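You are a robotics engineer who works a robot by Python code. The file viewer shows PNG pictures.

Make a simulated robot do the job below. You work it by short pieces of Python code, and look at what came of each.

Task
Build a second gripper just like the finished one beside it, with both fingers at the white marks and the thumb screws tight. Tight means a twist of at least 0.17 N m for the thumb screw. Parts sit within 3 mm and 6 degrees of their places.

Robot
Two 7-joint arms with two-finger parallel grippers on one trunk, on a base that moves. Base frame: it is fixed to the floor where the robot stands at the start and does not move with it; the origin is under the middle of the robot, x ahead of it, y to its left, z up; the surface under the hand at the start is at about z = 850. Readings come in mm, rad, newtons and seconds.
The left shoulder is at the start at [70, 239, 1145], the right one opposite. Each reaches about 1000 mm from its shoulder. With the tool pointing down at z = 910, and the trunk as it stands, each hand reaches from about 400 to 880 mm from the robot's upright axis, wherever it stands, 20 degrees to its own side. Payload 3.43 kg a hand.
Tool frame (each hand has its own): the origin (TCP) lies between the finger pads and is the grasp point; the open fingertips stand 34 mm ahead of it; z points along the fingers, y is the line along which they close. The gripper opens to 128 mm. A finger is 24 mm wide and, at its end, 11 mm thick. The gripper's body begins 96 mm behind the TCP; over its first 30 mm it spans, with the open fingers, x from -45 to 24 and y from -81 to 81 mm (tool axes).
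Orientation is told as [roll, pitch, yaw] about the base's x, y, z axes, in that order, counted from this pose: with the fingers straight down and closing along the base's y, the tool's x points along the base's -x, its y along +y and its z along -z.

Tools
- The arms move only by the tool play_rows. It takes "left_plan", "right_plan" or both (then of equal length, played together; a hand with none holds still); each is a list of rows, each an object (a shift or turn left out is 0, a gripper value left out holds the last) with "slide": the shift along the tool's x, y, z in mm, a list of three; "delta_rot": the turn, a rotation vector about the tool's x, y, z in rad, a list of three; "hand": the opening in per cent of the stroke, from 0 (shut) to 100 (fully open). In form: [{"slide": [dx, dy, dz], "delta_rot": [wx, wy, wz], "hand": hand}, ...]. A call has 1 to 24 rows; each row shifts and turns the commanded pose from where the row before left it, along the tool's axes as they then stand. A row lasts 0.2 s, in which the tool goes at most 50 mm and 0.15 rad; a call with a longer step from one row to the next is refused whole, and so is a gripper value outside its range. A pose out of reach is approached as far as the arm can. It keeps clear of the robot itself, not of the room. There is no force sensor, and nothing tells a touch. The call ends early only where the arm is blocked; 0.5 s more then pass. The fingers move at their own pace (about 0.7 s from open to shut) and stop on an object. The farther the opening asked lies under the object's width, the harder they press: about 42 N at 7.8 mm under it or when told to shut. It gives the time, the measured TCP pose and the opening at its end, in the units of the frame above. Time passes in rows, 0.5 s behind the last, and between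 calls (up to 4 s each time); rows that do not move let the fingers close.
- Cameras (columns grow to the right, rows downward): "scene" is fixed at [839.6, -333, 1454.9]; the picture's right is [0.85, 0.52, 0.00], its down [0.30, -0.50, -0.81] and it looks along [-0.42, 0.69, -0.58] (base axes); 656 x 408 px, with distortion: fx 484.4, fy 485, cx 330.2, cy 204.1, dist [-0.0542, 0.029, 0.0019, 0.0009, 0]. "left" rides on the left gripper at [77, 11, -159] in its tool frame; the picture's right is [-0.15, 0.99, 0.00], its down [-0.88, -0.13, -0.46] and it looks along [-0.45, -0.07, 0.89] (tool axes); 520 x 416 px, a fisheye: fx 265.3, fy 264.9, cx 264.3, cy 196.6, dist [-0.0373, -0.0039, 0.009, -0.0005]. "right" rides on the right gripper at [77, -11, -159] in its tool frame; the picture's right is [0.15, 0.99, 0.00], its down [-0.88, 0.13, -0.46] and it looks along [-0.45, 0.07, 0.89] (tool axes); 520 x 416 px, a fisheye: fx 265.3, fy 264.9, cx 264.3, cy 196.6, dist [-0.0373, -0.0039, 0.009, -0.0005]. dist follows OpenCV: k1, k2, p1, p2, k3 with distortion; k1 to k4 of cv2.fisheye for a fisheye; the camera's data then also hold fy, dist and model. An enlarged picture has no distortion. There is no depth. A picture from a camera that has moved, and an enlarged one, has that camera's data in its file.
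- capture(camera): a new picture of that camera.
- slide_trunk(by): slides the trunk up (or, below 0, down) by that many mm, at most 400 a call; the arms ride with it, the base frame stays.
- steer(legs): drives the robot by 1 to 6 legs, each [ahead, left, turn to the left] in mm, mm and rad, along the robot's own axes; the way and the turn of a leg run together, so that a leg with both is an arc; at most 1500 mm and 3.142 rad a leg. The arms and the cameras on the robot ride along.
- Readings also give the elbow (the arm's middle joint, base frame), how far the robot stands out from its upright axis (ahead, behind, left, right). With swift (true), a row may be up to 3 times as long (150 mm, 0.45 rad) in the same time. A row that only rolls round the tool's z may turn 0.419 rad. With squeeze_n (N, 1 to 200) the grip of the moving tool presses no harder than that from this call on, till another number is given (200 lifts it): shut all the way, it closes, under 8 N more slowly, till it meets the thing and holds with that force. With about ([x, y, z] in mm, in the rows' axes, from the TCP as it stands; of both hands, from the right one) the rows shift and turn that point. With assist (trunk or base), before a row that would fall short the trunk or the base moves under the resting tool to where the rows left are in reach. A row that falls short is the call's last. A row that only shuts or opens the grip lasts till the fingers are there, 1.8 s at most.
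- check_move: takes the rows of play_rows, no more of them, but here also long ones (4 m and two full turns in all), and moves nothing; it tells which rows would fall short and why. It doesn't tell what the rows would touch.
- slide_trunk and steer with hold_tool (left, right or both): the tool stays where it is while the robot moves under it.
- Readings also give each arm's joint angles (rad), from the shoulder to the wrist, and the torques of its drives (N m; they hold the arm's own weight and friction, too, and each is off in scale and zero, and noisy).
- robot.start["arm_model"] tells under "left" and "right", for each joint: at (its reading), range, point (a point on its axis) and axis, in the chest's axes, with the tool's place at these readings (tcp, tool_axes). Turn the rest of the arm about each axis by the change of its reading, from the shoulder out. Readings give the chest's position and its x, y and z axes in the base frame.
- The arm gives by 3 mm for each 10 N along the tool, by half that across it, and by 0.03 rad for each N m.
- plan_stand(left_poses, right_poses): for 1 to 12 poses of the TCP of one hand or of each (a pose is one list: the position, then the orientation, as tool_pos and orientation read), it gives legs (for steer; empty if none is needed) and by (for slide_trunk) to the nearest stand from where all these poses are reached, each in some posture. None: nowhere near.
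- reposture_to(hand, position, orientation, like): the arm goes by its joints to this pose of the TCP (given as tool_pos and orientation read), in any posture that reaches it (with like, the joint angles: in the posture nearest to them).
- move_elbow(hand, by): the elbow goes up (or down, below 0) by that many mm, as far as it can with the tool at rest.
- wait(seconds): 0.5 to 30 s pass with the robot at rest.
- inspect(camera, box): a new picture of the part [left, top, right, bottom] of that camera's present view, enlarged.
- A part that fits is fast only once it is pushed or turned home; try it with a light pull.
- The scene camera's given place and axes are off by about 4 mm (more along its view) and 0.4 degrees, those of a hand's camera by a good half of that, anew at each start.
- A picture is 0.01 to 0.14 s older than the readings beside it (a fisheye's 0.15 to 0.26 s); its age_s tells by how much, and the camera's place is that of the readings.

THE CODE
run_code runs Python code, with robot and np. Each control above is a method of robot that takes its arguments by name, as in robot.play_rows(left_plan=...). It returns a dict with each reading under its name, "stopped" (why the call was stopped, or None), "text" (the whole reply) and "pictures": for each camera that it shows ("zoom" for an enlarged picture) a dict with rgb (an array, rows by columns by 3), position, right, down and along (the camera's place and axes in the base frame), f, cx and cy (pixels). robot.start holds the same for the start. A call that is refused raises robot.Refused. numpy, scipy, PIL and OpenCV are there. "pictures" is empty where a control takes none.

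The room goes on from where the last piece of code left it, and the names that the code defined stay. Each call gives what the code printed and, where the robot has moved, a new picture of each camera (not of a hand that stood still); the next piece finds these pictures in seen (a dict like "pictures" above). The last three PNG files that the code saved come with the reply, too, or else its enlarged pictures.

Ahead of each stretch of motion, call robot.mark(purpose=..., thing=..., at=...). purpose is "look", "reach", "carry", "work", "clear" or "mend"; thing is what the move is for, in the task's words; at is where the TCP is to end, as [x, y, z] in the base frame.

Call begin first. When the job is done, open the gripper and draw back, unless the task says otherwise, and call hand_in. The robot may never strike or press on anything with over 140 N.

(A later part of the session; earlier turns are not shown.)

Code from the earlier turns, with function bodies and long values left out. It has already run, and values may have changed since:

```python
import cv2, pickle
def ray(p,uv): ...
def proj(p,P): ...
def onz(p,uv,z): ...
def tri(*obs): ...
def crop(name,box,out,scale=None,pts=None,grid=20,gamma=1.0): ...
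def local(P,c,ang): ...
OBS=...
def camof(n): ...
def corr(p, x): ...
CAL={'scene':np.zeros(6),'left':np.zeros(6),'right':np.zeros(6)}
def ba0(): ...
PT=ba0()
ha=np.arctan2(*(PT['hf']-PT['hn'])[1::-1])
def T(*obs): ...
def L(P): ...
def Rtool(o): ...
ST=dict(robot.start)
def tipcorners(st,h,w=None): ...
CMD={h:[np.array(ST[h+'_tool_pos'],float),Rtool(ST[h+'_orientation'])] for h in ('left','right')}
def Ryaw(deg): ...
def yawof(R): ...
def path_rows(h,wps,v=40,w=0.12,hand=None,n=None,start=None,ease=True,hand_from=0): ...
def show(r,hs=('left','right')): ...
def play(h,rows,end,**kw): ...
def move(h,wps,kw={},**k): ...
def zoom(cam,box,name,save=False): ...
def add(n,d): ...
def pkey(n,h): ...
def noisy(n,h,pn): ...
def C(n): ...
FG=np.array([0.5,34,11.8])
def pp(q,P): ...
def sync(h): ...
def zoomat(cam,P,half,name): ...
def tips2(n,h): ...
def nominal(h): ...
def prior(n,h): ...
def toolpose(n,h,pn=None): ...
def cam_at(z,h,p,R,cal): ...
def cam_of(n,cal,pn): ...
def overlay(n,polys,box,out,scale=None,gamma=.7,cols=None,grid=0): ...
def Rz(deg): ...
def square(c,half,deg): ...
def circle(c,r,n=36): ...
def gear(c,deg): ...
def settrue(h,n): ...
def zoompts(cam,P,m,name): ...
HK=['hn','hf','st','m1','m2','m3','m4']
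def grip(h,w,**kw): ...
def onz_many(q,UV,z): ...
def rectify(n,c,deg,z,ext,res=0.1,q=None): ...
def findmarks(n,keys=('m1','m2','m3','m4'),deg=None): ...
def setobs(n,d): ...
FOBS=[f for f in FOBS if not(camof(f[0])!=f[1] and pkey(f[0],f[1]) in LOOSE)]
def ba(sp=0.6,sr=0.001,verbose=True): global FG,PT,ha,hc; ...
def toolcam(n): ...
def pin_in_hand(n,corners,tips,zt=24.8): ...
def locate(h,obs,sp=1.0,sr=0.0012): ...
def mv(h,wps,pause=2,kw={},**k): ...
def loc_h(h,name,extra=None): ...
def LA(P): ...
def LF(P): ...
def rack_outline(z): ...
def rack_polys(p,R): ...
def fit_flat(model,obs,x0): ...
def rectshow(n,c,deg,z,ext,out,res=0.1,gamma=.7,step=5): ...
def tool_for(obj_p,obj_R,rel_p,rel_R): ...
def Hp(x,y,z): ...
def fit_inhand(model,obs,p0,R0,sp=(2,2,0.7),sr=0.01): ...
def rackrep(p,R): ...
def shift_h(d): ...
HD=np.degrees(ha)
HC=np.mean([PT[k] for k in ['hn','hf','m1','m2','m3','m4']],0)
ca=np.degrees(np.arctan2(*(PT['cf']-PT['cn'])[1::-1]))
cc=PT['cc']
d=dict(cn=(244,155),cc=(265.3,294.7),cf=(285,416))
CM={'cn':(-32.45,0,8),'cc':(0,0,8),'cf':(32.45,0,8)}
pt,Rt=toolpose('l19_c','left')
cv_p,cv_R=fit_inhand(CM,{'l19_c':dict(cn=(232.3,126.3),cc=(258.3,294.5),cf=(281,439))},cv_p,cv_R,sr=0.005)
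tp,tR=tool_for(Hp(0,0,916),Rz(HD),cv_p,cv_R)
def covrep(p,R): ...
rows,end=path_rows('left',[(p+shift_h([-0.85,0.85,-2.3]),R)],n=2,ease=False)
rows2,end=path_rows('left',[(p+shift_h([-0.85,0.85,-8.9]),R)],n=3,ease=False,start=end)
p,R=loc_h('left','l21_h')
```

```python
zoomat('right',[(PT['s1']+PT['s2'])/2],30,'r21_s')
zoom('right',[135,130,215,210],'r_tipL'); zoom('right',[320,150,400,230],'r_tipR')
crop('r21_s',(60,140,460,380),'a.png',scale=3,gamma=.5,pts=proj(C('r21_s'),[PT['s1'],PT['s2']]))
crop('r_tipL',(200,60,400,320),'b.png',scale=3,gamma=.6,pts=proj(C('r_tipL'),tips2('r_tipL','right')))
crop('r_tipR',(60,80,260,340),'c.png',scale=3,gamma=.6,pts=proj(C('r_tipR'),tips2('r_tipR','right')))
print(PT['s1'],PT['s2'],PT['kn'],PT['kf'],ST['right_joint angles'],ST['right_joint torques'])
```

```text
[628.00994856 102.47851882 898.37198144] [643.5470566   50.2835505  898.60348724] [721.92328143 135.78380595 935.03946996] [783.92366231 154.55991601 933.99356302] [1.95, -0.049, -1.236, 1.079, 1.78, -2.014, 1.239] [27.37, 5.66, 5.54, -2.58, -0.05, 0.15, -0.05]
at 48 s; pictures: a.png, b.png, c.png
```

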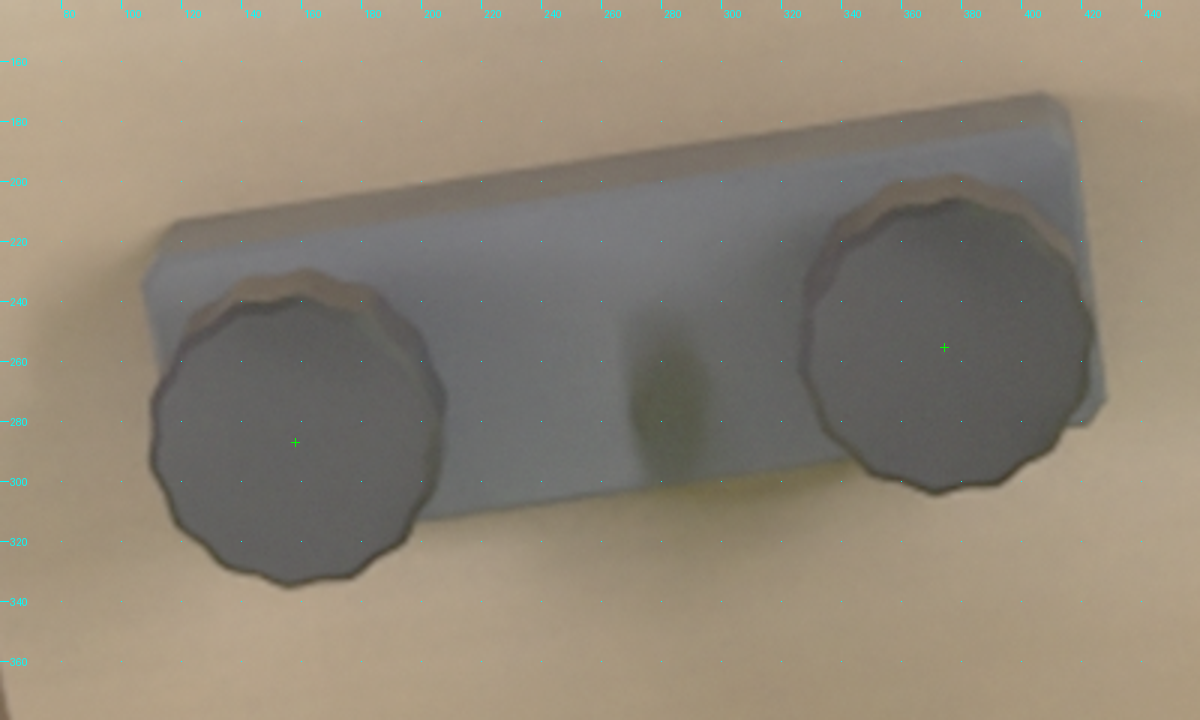

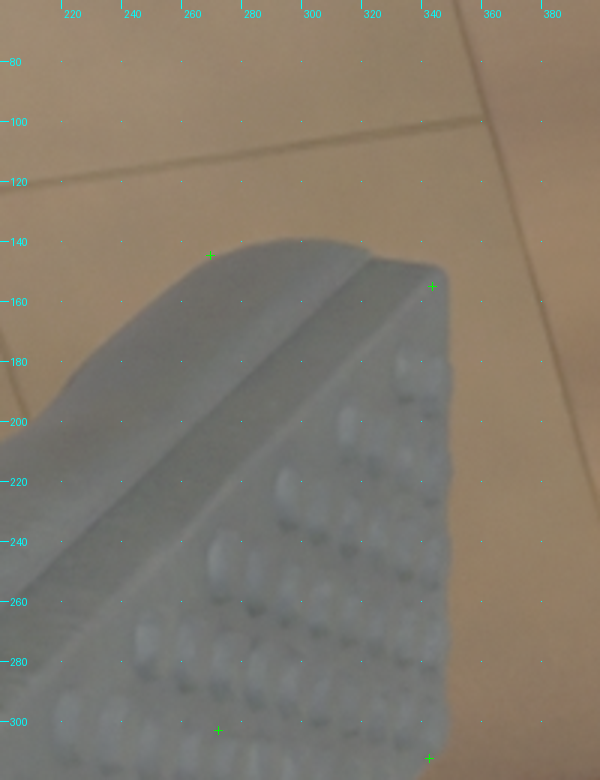

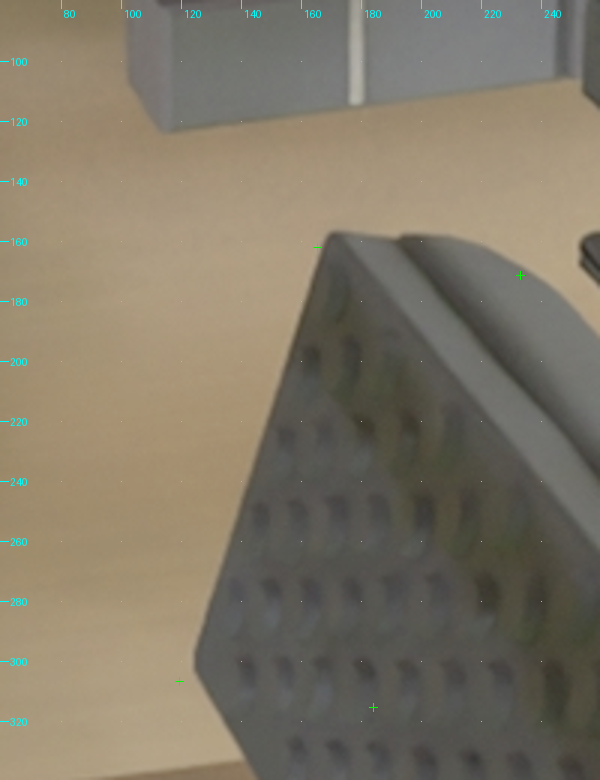

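```python
FOBS+=[('r_tipL','right',-1,1,(348.5,148.5)),('r_tipL','right',-1,-1,(348.5,308.5)),('r_tipR','right',1,1,(169.5,157)),('r_tipR','right',1,-1,(124,301))]
OBS['s1']=[('s_scr',(277,102)),('r21_s',(375.3,254.5))]; OBS['s2']=[('s_scr',(231,278)),('r21_s',(157.8,286.7))]
pl=[p.copy(),R.copy()]
ba(verbose=False); HD=np.degrees(ha); HC=np.mean([PT[k] for k in ['hn','hf','m1','m2','m3','m4']],0); print(CAL,PT['s1'],PT['s2'])
CMD['left']=pl
rows,end=path_rows('left',[(pl[0]+shift_h([-0.35,-0.2,-0.4]),pl[1])],n=1,ease=False)
robot.mark(purpose='clear',thing='cover strip',at=[490,500,1060])
r=play('left',rows+[{},{'hand':33/1.28}],end)
s1=PT['s1']; settrue('right','r_tipL'); p=CMD['left'][0]
robot.mark(purpose='reach',thing='first thumb screw',at=[s1[0],s1[1],921])
N=19
rl,el=path_rows('left',[(p+[0,0,52],17),((590,335,1030),17),((490,500,1060),17)],n=N)
rr,er=path_rows('right',[((618,98,1075),60),((s1[0],s1[1],962),107)],n=N,hand=40)
print(len(rl),len(rr)); print(robot.check_move(left_plan=rl,right_plan=rr)['text'])
assert len(rl)==len(rr)
r=robot.play_rows(left_plan=rl+[{},{}],right_plan=rr+[{},{}]); CMD['left']=el; CMD['right']=er; show(r)
```

```text
housing [611.57 295.55 906.65] 16.73 sd [0.27 0.22 0.72]
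{'scene': array([-5.25897483, -1.07609169, -0.5519502 , -0.00729711, -0.00164608,  0.00548701]), 'left': array([-0.10633208, -0.52261666,  0.99923024, -0.00574687, -0.00138336, -0.00141666]), 'right': array([-1.76619662,  0.87257754,  0.38149967,  0.00256545, -0.00172118, -0.0001269 ])} [628.20387037 102.22932957 898.30648093] [643.8823068   49.72867969 898.89318923]
left t 48.4 pos [612.3 297.5 941.8] rpy [ 0.34  0.29 17.02] w 32.8 | err [-0.4  1.6 -1.6] [-0.1   0.14 -0.09] 
   q [1.84, 0.829, -1.864, 1.758, 1.73, -1.454, 1.189] tau [22.1, -1.84, 11.11, -1.82, 0.11, -0.02, 0.2]
19 19
every row is in reach
left t 53.4 pos [ 491.7  500.9 1059.3] rpy [-0.23  0.23 17.02] w 32.8 | err [ 1.7  0.9 -0.7] [-0.29  0.15  0.02] 
   q [2.08, 1.312, -1.765, 1.864, 1.784, -1.817, 0.862] tau [13.26, -9.08, 10.67, -1.64, 0.15, -0.04, 0.19]
right t 53.4 pos [627.5 102.7 962.3] rpy [  0.11   0.11 106.97] w 40.2 | err [-0.7  0.5  0.3] [-0.14  0.08 -0.03] 
   q [1.655, 0.014, -1.541, 1.297, 1.639, -1.621, -0.581] tau [30.45, 2.0, 6.75, -1.3, -0.06, 0.07, 0.0]
at 53 s; pictures: scene, right, left
```

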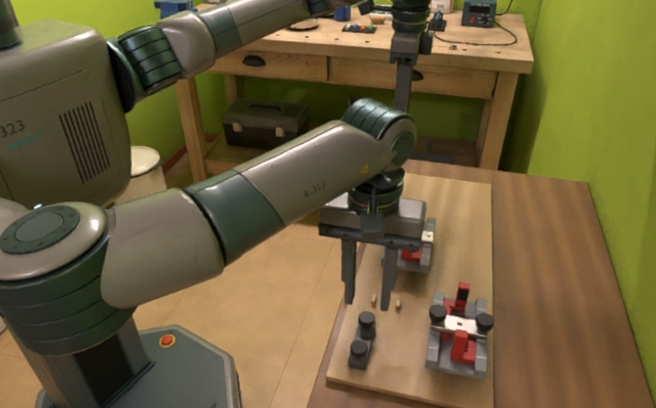

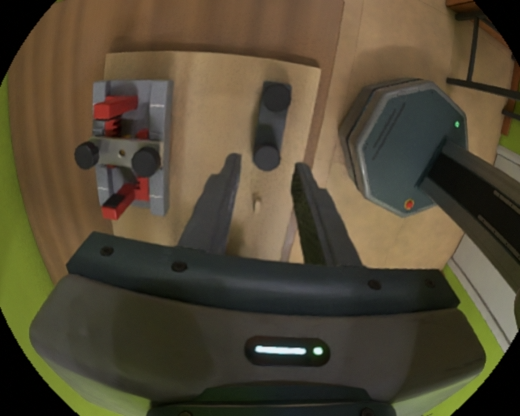

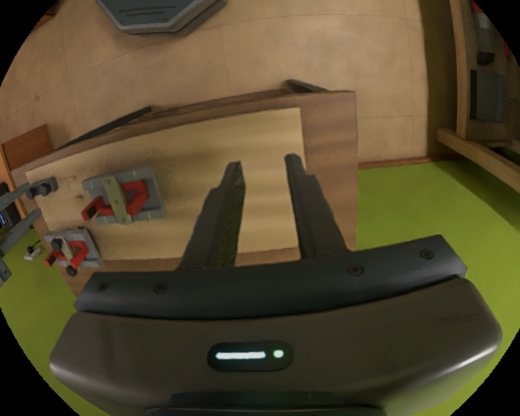

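```python
zoom('right',[205,70,335,205],'r22_s'); zoom('right',[68,78,180,222],'r22_f')
zoomat('scene',[PT['s1']+[0,-10,12]],40,'s22')
crop('r22_s',(0,0,520,520),'a.png',scale=2,gamma=.55,pts=proj(C('r22_s'),np.r_[[PT['s1'],PT['s2']],tips2('r22_s','right')]))
crop('r22_f',(0,0,520,520),'b.png',scale=2,gamma=.7,pts=proj(C('r22_f'),[PT[k] for k in ['fh','fm1','fm2','kn','kf']]))
crop('s22',(150,0,520,412),'c.png',scale=2,gamma=.6,pts=proj(C('s22'),np.r_[[PT['s1'],PT['s2']],tips2('s22','right')]))
```

```text
at 53 s; pictures: a.png, b.png, c.png
```

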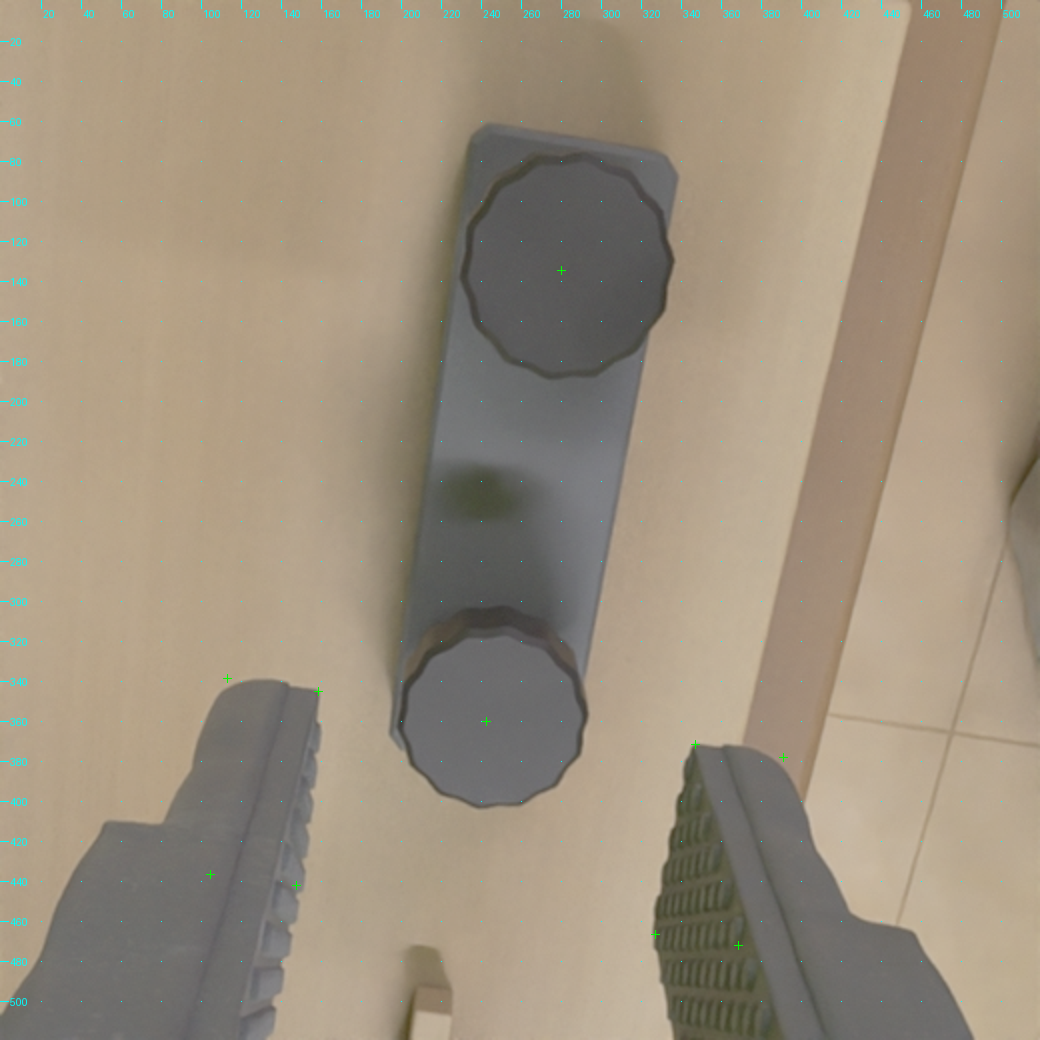

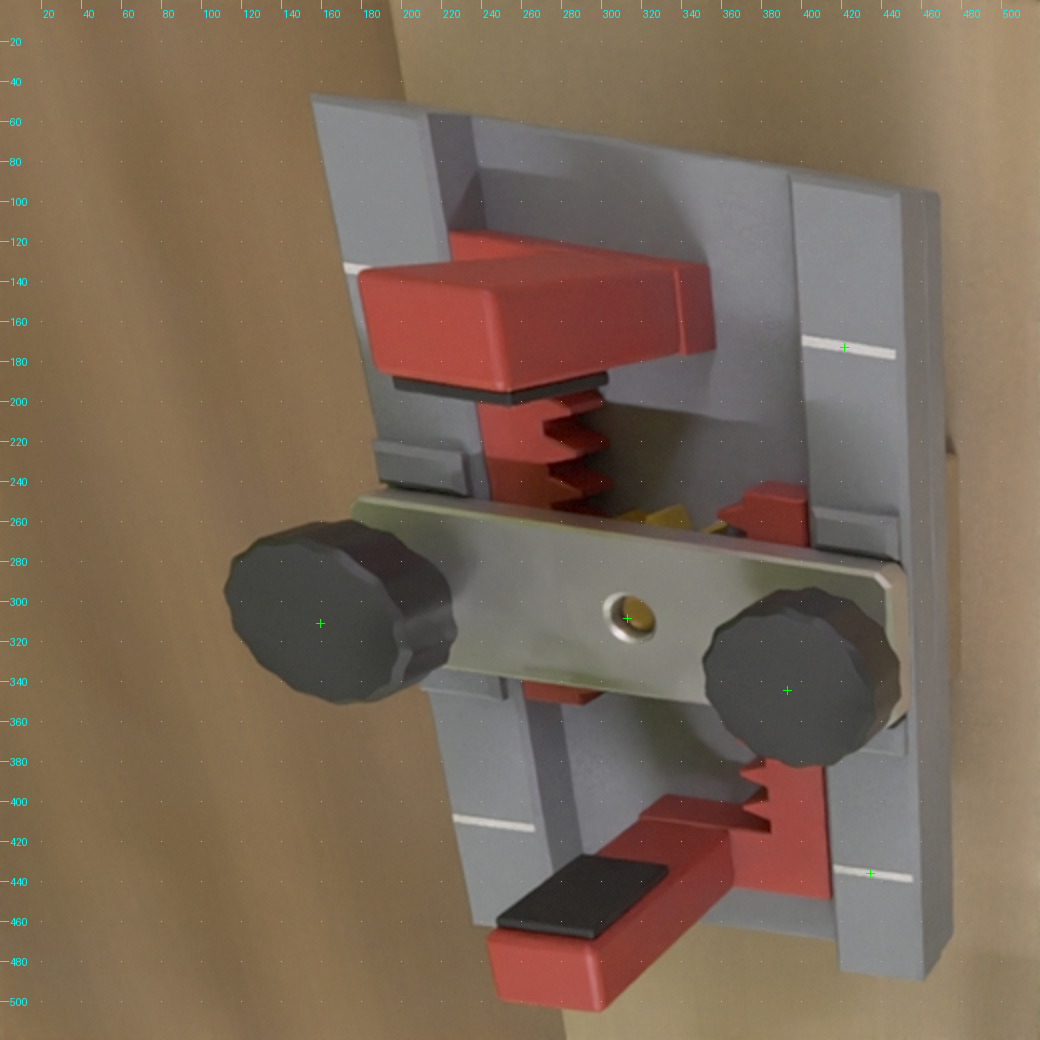

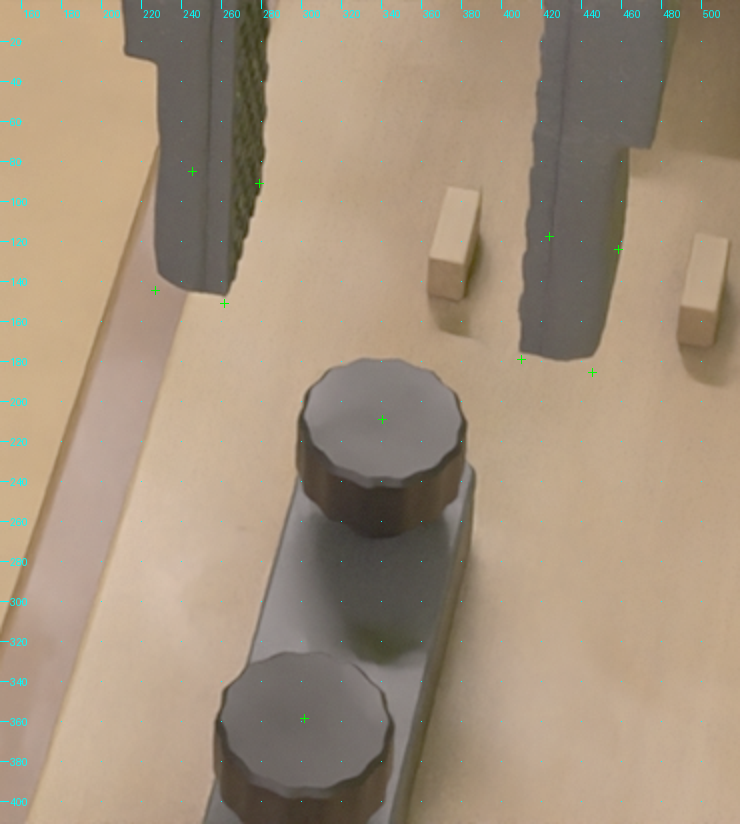

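```python
setobs('r22_s',dict(s1=(246.2,359.7),s2=(283,133))); setobs('s22',dict(s1=(340.7,208.5),s2=(301.7,359.3)))
OBS['s1']=[o for o in OBS['s1'] if o[0]!='s_scr']; OBS['s2']=[o for o in OBS['s2'] if o[0]!='s_scr']
setobs('r22_f',dict(fh=(314,308.3),fm2=(423.5,173),fm1=(435.7,436.3)))
FOBS+=[('r22_s','right',-1,1,(158.7,343.5)),('r22_s','right',1,1,(346.3,371.3)),('s22','right',1,1,(262.5,147)),('s22','right',-1,1,(409.5,175.5))]
ba(verbose=False); HD=np.degrees(ha); HC=np.mean([PT[k] for k in ['hn','hf','m1','m2','m3','m4']],0); print({k:v.round(4) for k,v in CAL.items()},FG,PT['s1'],PT['s2'],PT['kn'],PT['kf'],PT['fh'],HC)
print(toolpose('r22_s','right')[0])
s1=PT['s1']; s2=PT['s2']
def knob_edge(n,c,z,q=None):
    im,X,Y=rectify(n,c,0,z,(-16,16,-16,16),0.05,q=q); g=cv2.GaussianBlur(im.astype(float).mean(2),(0,0),2)
    th=np.radians(np.arange(0,360,2.)); rs=np.arange(10,14.5,.05)
    pol=cv2.remap(g.astype(np.float32),((rs[None]*np.cos(th)[:,None]+16)/.05).astype(np.float32),((16-rs[None]*np.sin(th)[:,None])/.05).astype(np.float32),cv2.INTER_LINEAR)
    return th,rs,pol
rectshow('r22_s',s1,0,s1[2],(-16,16,-16,16),'a.png',res=0.05,gamma=.5,step=2)
rectshow('r22_s',s2,0,s2[2],(-16,16,-16,16),'b.png',res=0.05,gamma=.5,step=2)
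overlay('s22',[circle(s1,12.4),circle(s1-[0,0,12],12.4)],(270,160,410,300),'c.png',scale=5,gamma=.55)
```

```text
housing [611.63 295.58 906.31] 16.73 sd [0.24 0.21 0.66]
{'scene': array([-5.3414, -0.6309, -1.3973, -0.007 , -0.0017,  0.0055]), 'left': array([-0.193 , -0.5208,  1.2319, -0.0056, -0.001 , -0.0012]), 'right': array([-1.9159,  0.9694,  0.7177,  0.0032, -0.0013,  0.0002])} [ 0.95365327 33.93094669 11.77948168] [627.93375484 102.0494882  898.14035185] [643.76592596  49.4908413  898.16626054] [722.25563225 135.5349153  934.4156688 ] [784.35757654 154.38645105 933.31028681] [753.77917361 145.22791243 914.36735942] [611.767182   295.67513665 906.4157113 ]
[627.63975759 103.18678369 962.79109094]
at 53 s; pictures: a.png, b.png, c.png
```

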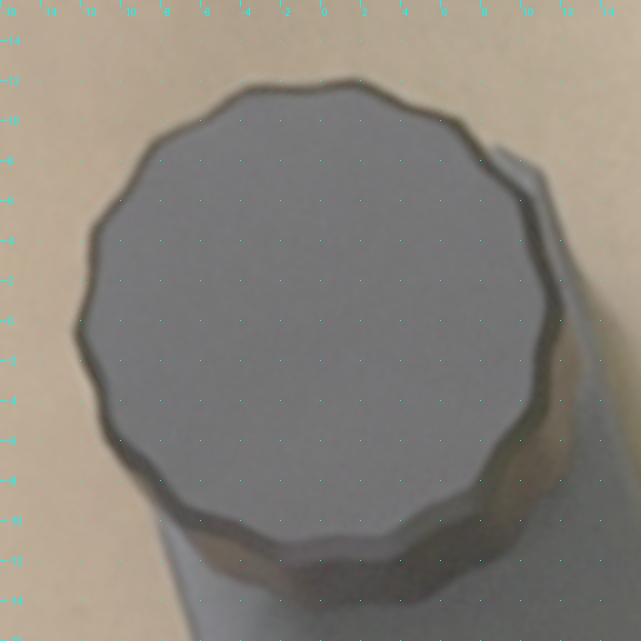

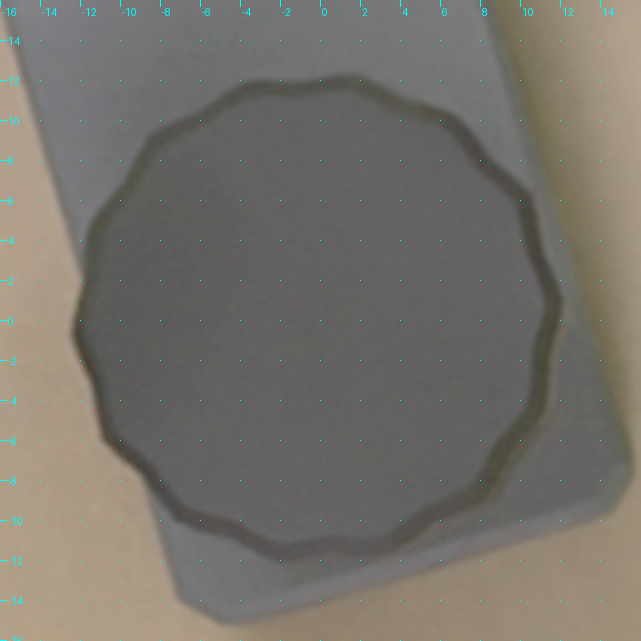

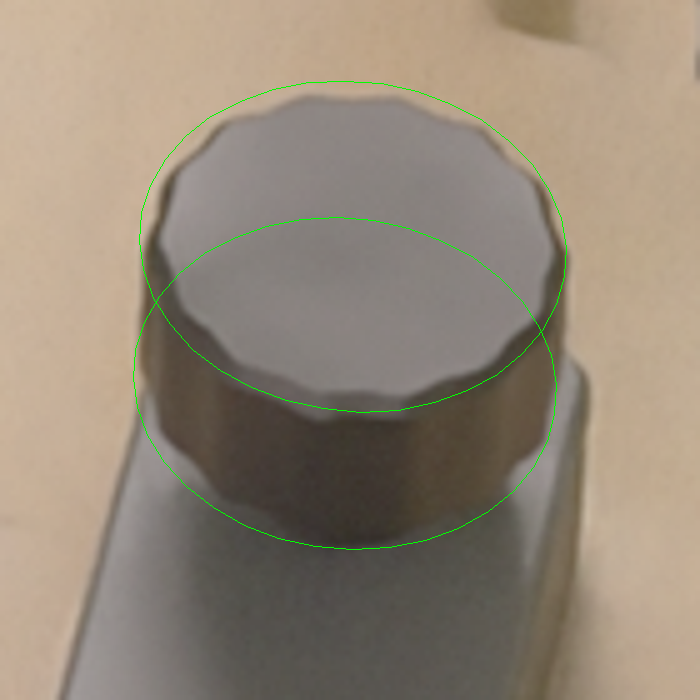

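```python
settrue('right','r22_s')
rows,end=path_rows('right',[((s1[0]-.1,s1[1],919.5),106.7)],v=16)
r=play('right',rows+[{}],end)
r=grip('right',0,squeeze_n=14)
zoom('right',[225,135,305,215],'r23_k'); zoomat('scene',[s1+[0,0,0]],34,'s23')
crop('r23_k',(0,0,520,520),'a.png',scale=2,gamma=.55,pts=proj(C('r23_k'),[s1]))
crop('s23',(200,80,460,340),'c.png',scale=3,gamma=.6,pts=proj(C('s23'),np.r_[[s1],tips2('s23','right')]))
```

```text
right t 54.9 pos [626.6 102.1 919.2] rpy [ -0.34   0.   106.57] w 40.2 | err [-1.2  0.1 -0.3] [ 0.1  -0.33 -0.13] 
   q [1.581, 0.023, -1.576, 1.321, 1.574, -1.564, -0.56] tau [29.16, -0.27, 6.95, -1.24, -0.2, 0.22, -0.04]
right t 56.4 pos [626.8 102.1 919.9] rpy [ -0.06  -0.23 106.51] w 24.3 | err [-1.   0.1  0.4] [ 0.24  0.01 -0.19] 
   q [1.578, 0.024, -1.573, 1.318, 1.576, -1.564, -0.565] tau [29.9, 0.13, 6.3, -0.91, -0.09, -0.56, 0.0]
at 56 s; pictures: scene, right, a.png, c.png
```

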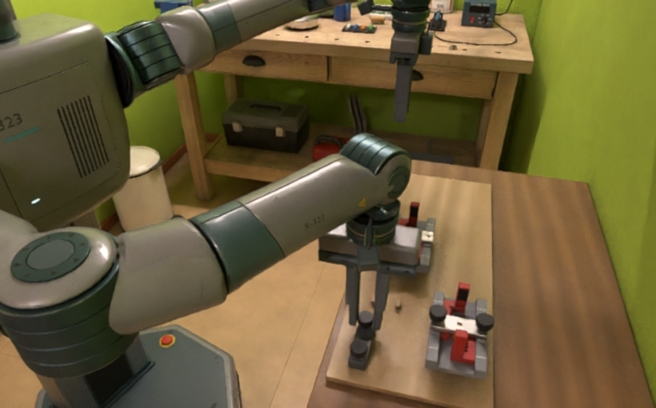

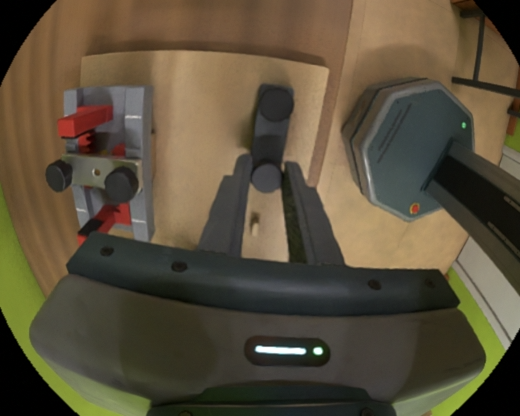

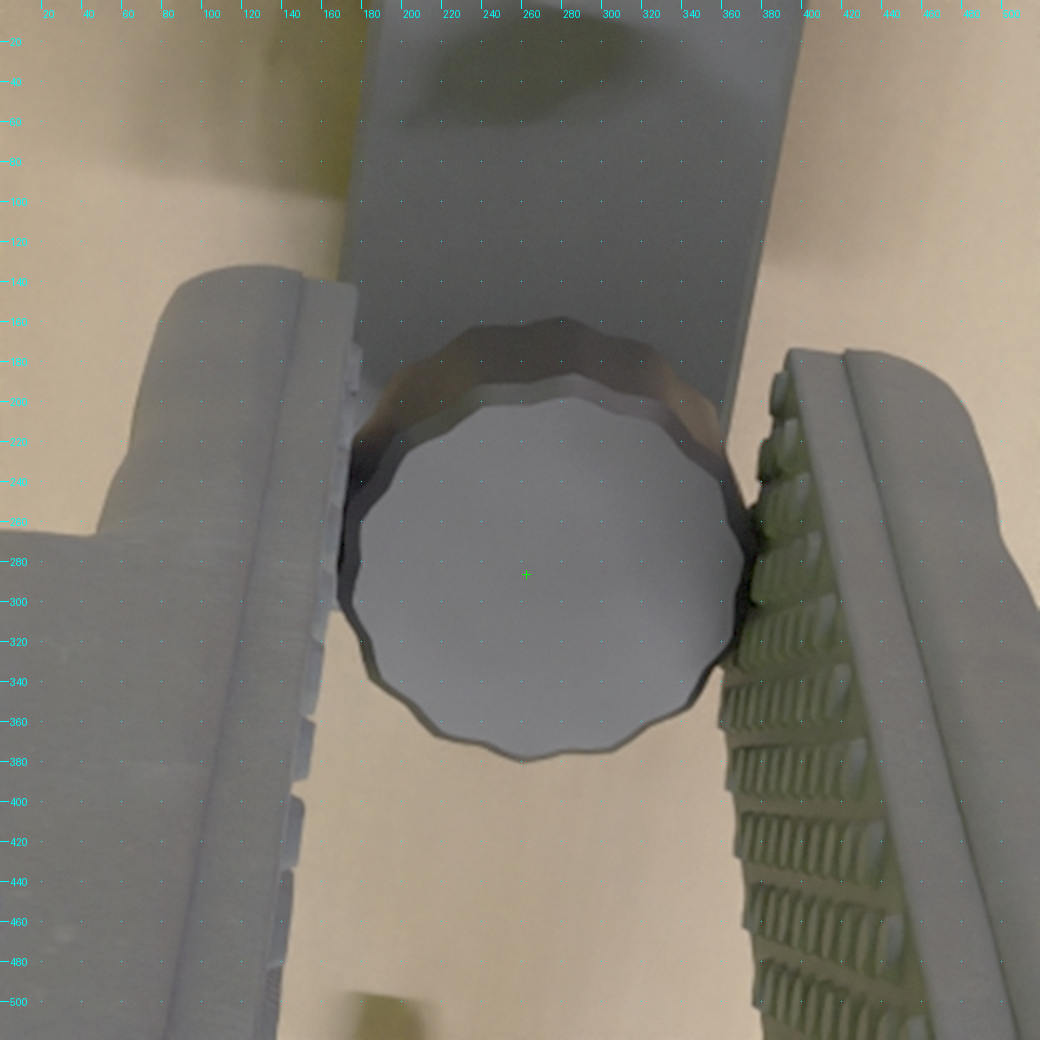

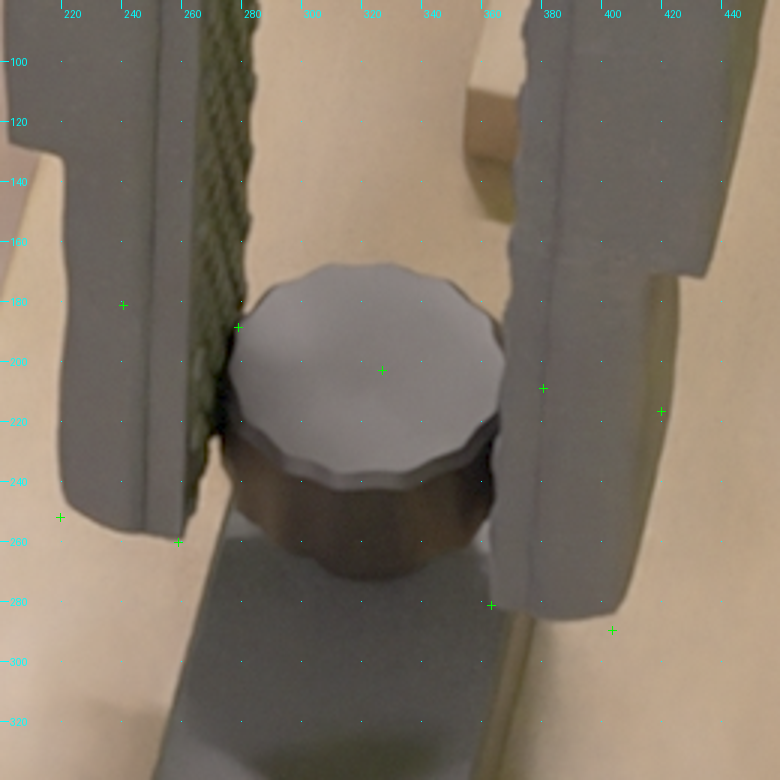

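```python
robot.mark(purpose='carry',thing='first thumb screw',at=[*Hp(32.4,0,0)[:2],962])
p,R=CMD['right']
r=mv('right',[(p+[0.8,0.2,3],R),(p+[0.8,0.2,42],R)],v=14)
zoom('right',[225,135,305,215],'r24_k'); zoomat('scene',[s1+[0,0,22]],34,'s24')
crop('r24_k',(100,100,440,440),'a.png',scale=2,gamma=.55)
crop('s24',(200,40,460,340),'c.png',scale=3,gamma=.6,pts=proj(C('s24'),tips2('s24','right')))
```

```text
right t 58.2 pos [627.7 100.7 961.5] rpy [  0.     0.   106.46] w 24.3 | err [-0.9 -1.5  0. ] [-0.    0.   -0.24] 
   q [1.627, 0.017, -1.532, 1.304, 1.613, -1.62, -0.572] tau [30.07, 0.06, 6.96, -1.97, -0.02, 0.07, -0.03]
at 58 s; pictures: scene, right, a.png, c.png
```

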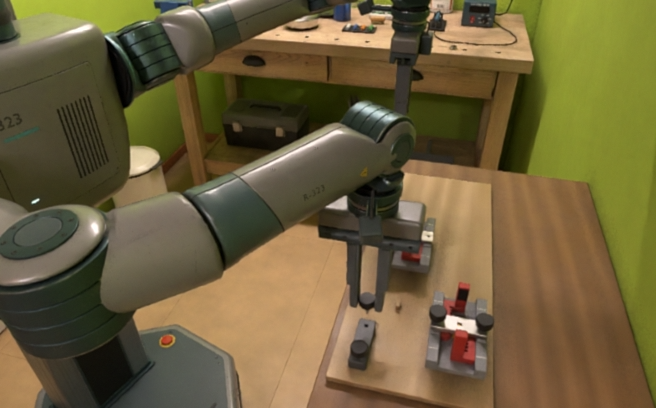

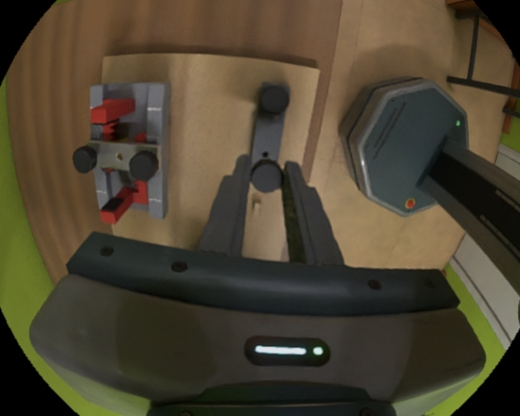

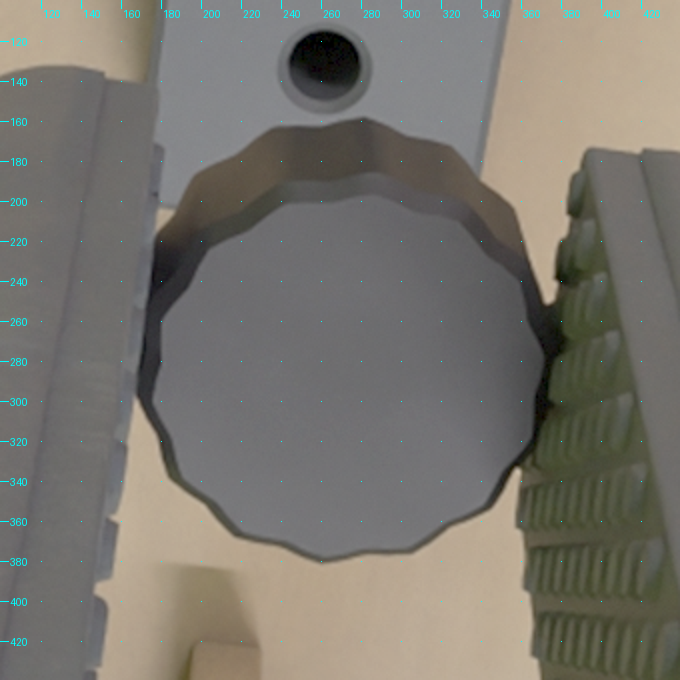

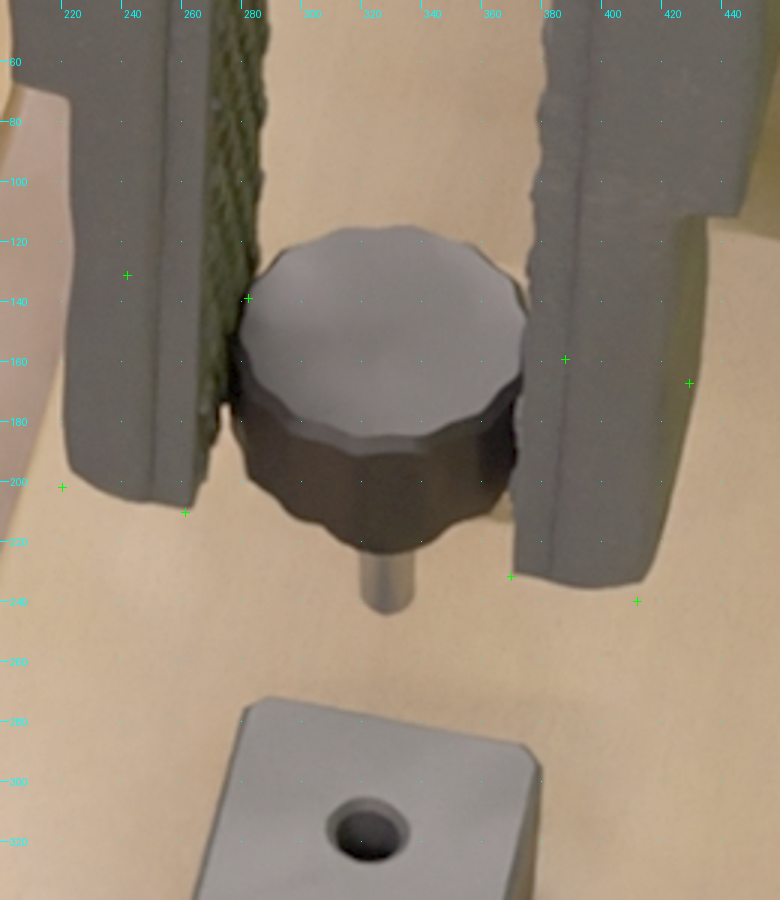

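```python
pr,Rr=toolpose('r24_k','right'); print(pr)
zoomat('left',[pr-[0,0,35]],16,'l24')
crop('l24',(0,0,520,520),'a.png',scale=2,gamma=.55,pts=proj(C('l24'),np.r_[tips2('l24','right'),[pr-[0,0,21.5],pr-[0,0,54]]]))
crop('s24',(270,100,390,260),'c.png',scale=6,gamma=.55,grid=10,pts=proj(C('s24'),[pr-[0,0,z] for z in (21.5,33.5,45,50,55,60)]))
```

```text
[627.79364537 101.10221508 961.42736914]
at 58 s; pictures: a.png, c.png
```

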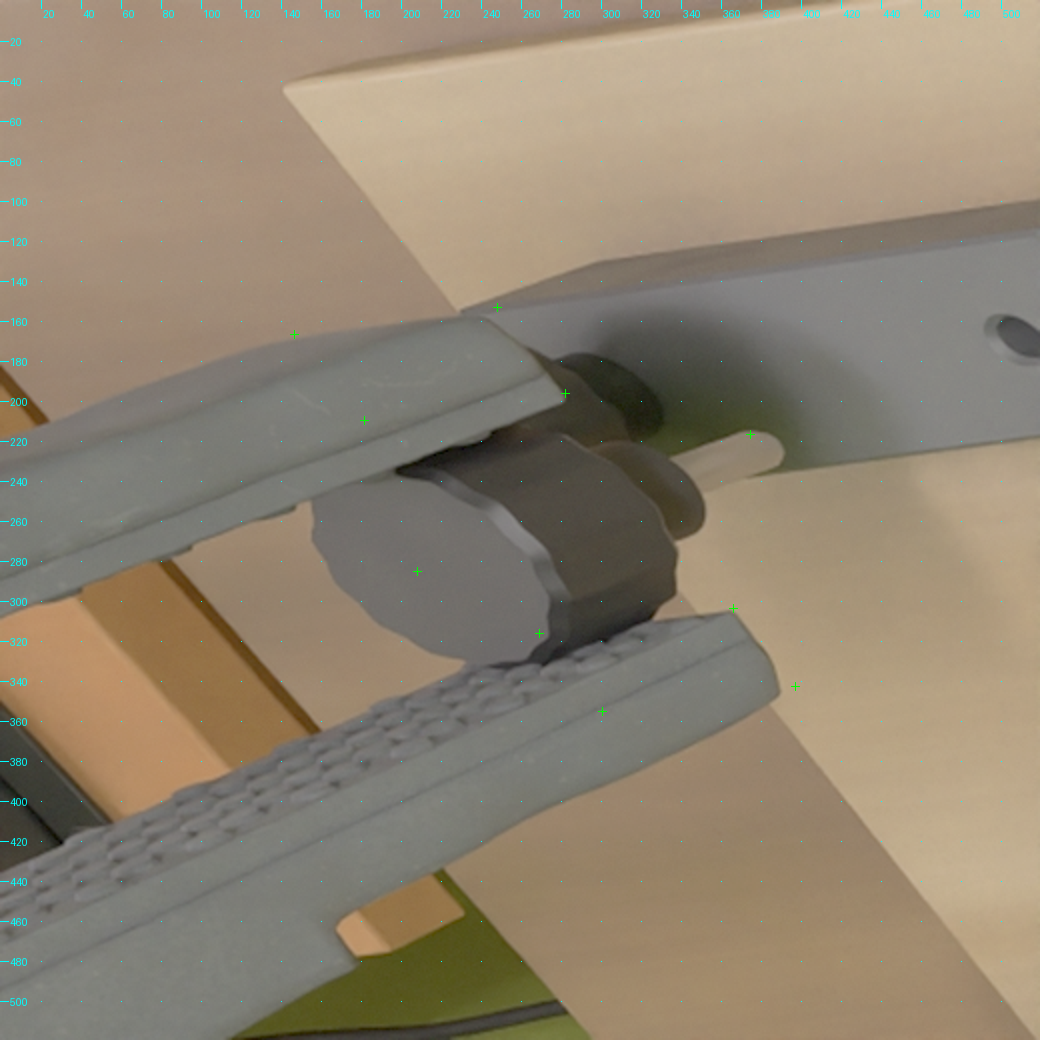

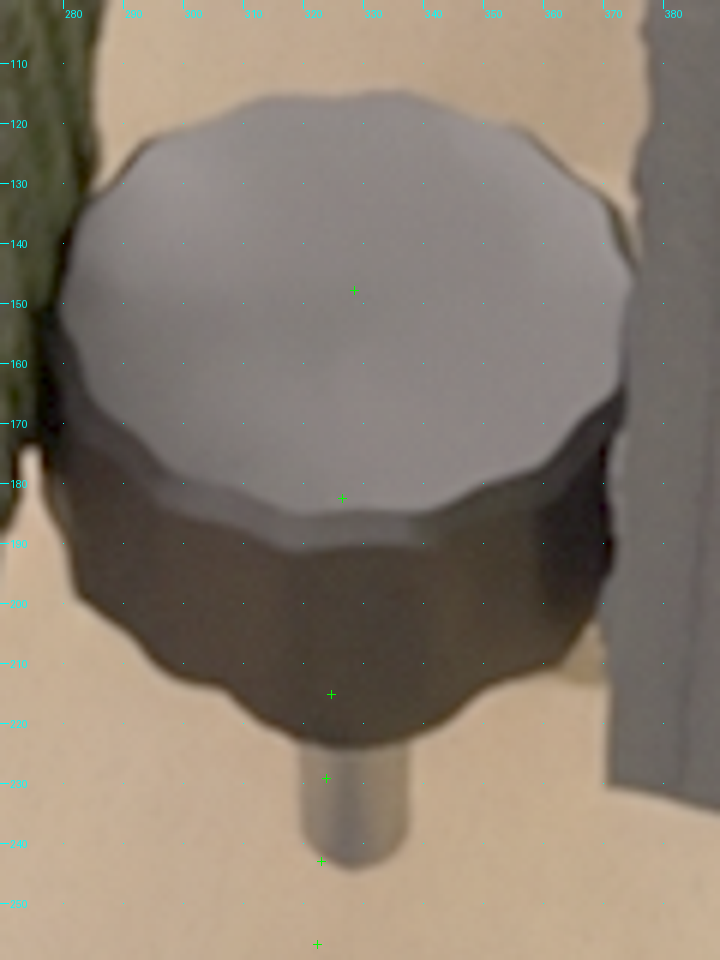

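```python
# knob top centre in the tool frame
kt=onz_many(toolcam('r24_k'),[(273.3,288.5)],22.0)[0]; print('knob top in tool',kt)
tip_t=np.array([kt[0],-1.45,53.8])
HF=Hp(32.45,0,0); HN=Hp(-32.45,0,0); print(HF,PT['hf'],HN,PT['hn'])
yw=236; Rw=Ryaw(yw); tp=np.array([HF[0],HF[1],919.5])-Rw@tip_t; print(tp)
settrue('right','r24_k'); p=CMD['right'][0]
rows,end=path_rows('right',[((633,135,1000),135),((643,240,1018),195),(tp+[0,0,32],228),(tp,yw)],v=38,w=0.15,n=20)
print(len(rows),robot.check_move(right_plan=rows)['text'])
r=play('right',rows+[{},{}],end)
zoompts('right',[PT[k] for k in HK],12,'r25_h')
zoomat('scene',[Hp(20,0,922)],34,'s25')
crop('r25_h',(0,0,520,520),'a.png',scale=2,gamma=.7,pts=proj(C('r25_h'),[PT[k] for k in ['m1','m2','m3','m4']]+[Hp(x,0,914.4) for x in(-32.45,0,32.45)]))
crop('s25',(170,60,490,340),'c.png',scale=3,gamma=.6,pts=proj(C('s25'),[Hp(32.45,0,z) for z in(914.4,919.5,951.3)]))
```

```text
knob top in tool [-0.16032923  0.04029517 22.        ]
[642.84370922 305.01601218   0.        ] [642.69579387 304.96110654 906.39716548] [580.69065477 286.33426113   0.        ] [580.55751079 286.19592008 906.22118936]
[644.13546867 304.33810142 973.3       ]
21 right hand would fall short: row 14, 15, 16, 17 (row 14: joint 2 at its end (1 is at the shoulder); short by 18.0 mm and 0.14 rad; no clear posture reaches the last pose from here; it does with the base 71.0 mm ahead and 71.0 to the left; it does with the tool turned by [0.436, -0.297, 0.0] rad about the base axes; with assist the robot looks for a place from which the rows are in reach)
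right t 62.1 pos [ 642.7  238.2 1017.9] rpy [  -0.29    0.29 -166.16] w 24.2 | err [ -1.4 -66.1  44.6] [  0.41  -0.07 -42.16] 
   q [1.733, -0.391, -1.515, 0.672, 1.667, -1.67, -2.311] tau [27.45, 4.68, 4.01, -1.85, -0.03, 0.22, 0.01]
at 62 s; pictures: scene, right, a.png, c.png
```

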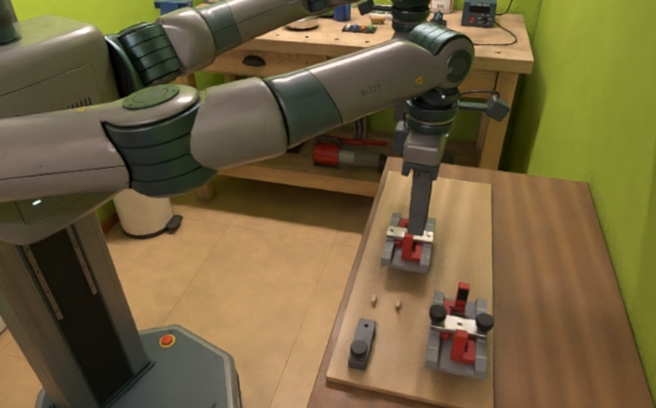

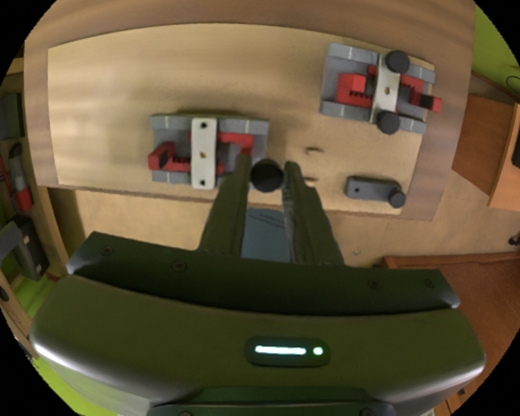

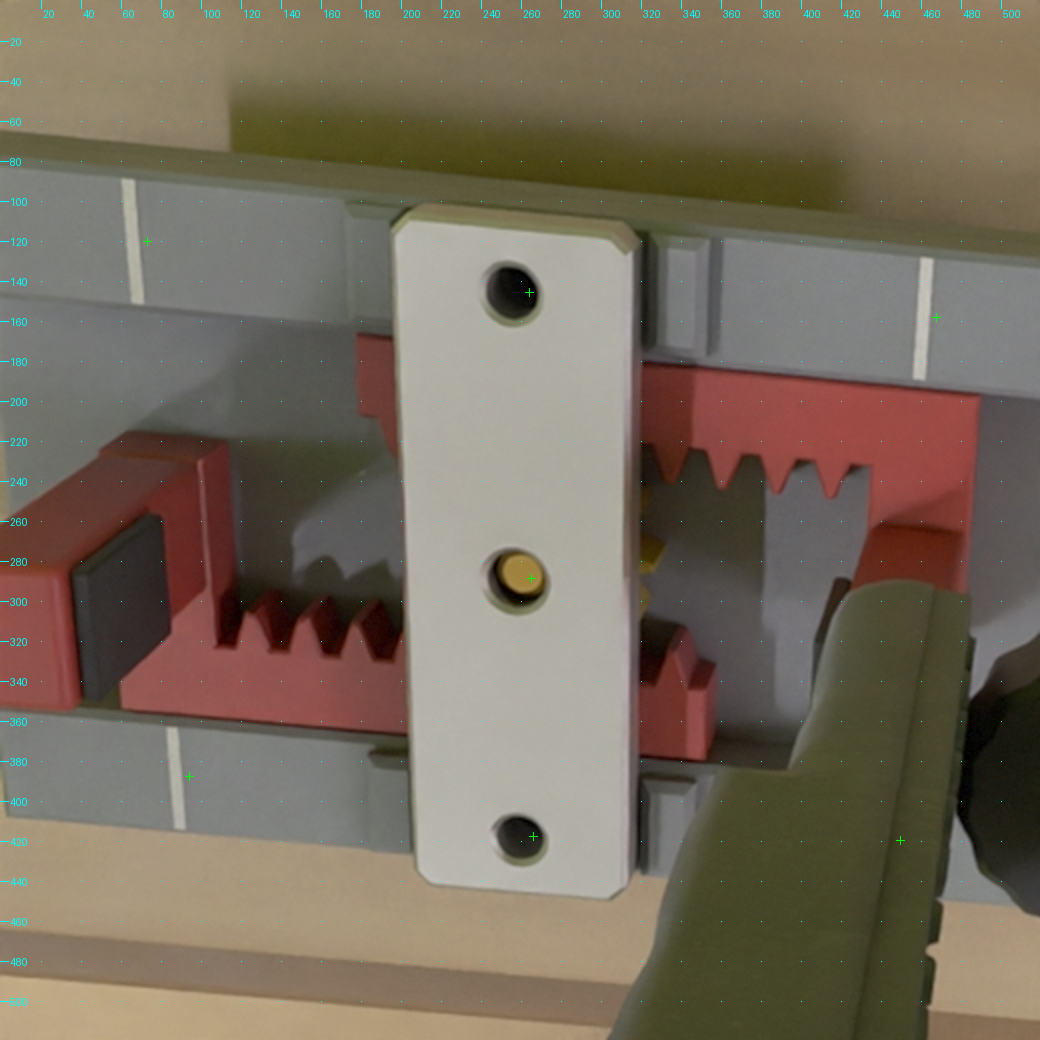

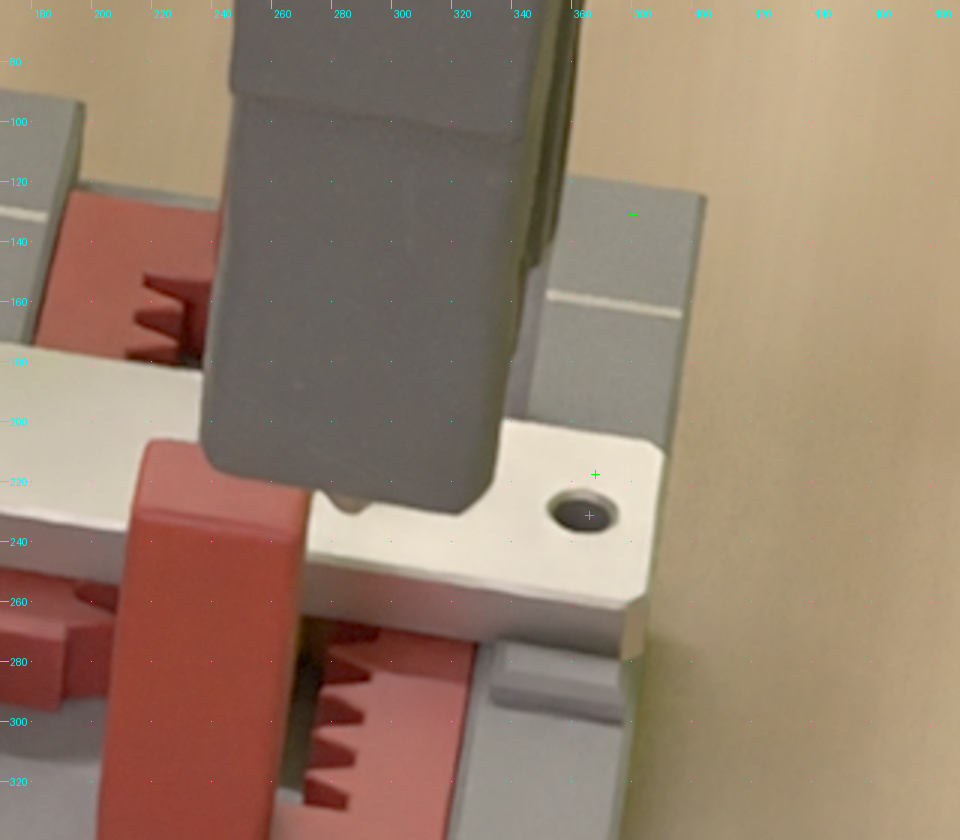

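```python
poses=[[*HF[:2],z,0,0,np.radians(y)] for z in(955,1015) for y in(-60,100)]+[[*HN[:2],960,0,0,0],[s2[0],s2[1],919,0,0,np.radians(107)]]
print(robot.plan_stand(right_poses=poses)['text']); print(ST['stands out'],ST['robot x, y, heading'],ST['left_elbow'])
sc=corr(robot.start['pictures']['scene'],CAL['scene'])
print('table edge',[onz(sc,uv,850).round() for uv in[(388,158),(307,405),(588,182)]])
print('bench legs',[onz(sc,uv,0).round() for uv in[(208,198),(150,238)]],'base',[onz(sc,uv,250).round() for uv in[(232,358),(178,326),(240,400)]])
lp=corr(robot.start['pictures']['left'],CAL['left'])
print('table feet',[onz(lp,uv,20).round() for uv in[(292,92),(173,150),(100,225)]],'bench',[onz(lp,uv,0).round() for uv in[(440,98)]])
```

```text
legs: [[150.0, 150.0, 0.0]]
by: 0.0
[738.0, 299.0, 724.0, 314.0] [-1.2, 0.0, 0.002] [193.9, 646.6, 1211.7]
table edge [array([421., 609., 850.]), array([614., -39., 850.]), array([860., 750., 850.])]
bench legs [array([-789., 1086.,    0.]), array([-800.,  701.,    0.])] base [array([120., 265., 250.]), array([-106.,  268.,  250.]), array([229., 171., 250.])]
table feet [array([439., 600.,  20.]), array([632., -41.,  20.]), array([1027., -750.,   20.])] bench [array([ 502., 1462.,    0.])]
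at 62 s; pictures: scene
```

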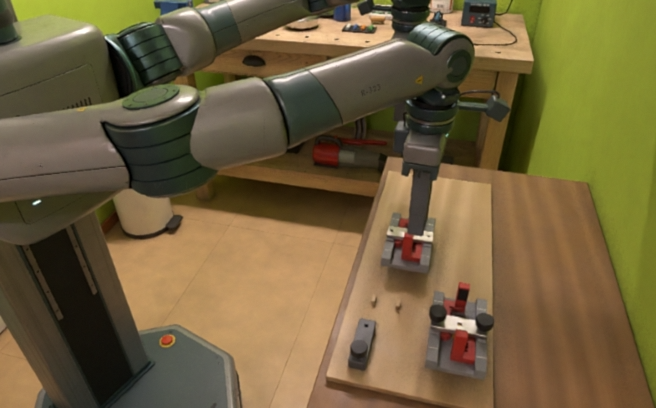

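```python
robot.mark(purpose='carry',thing='first thumb screw',at=[HF[0],HF[1],962])
r=robot.steer(legs=[[70,190,0]],hold_tool='right')
show(r); print(r['robot x, y, heading'],r['stands out'],[l for l in r['text'].split('\n') if not any(l.startswith(k) for k in r)])
sync('left'); sync('right')
```

```text
left t 66.7 pos [ 558.7  689.7 1058.9] rpy [-0.23  0.17 17.02] w 32.8 | err [ 68.7 189.7  -1.1] [-0.27  0.1   0.02] 
   q [2.068, 1.319, -1.772, 1.873, 1.775, -1.801, 0.86] tau [13.09, -8.34, 10.59, -1.92, 0.05, 0.04, 0.15]
right t 66.7 pos [ 640.9  236.8 1016.8] rpy [  -0.11    0.   -166.22] w 24.2 | err [ -3.2 -67.5  43.5] [  0.1    0.07 -42.22] 
   q [1.716, 0.18, -1.494, 1.609, 1.716, -1.663, -1.941] tau [27.3, 1.94, 7.54, -1.83, -0.27, 0.16, 0.0]
[66.0, 188.5, 0.001] [669.0, 299.0, 723.0, 345.0] []
at 67 s; pictures: scene, left
```

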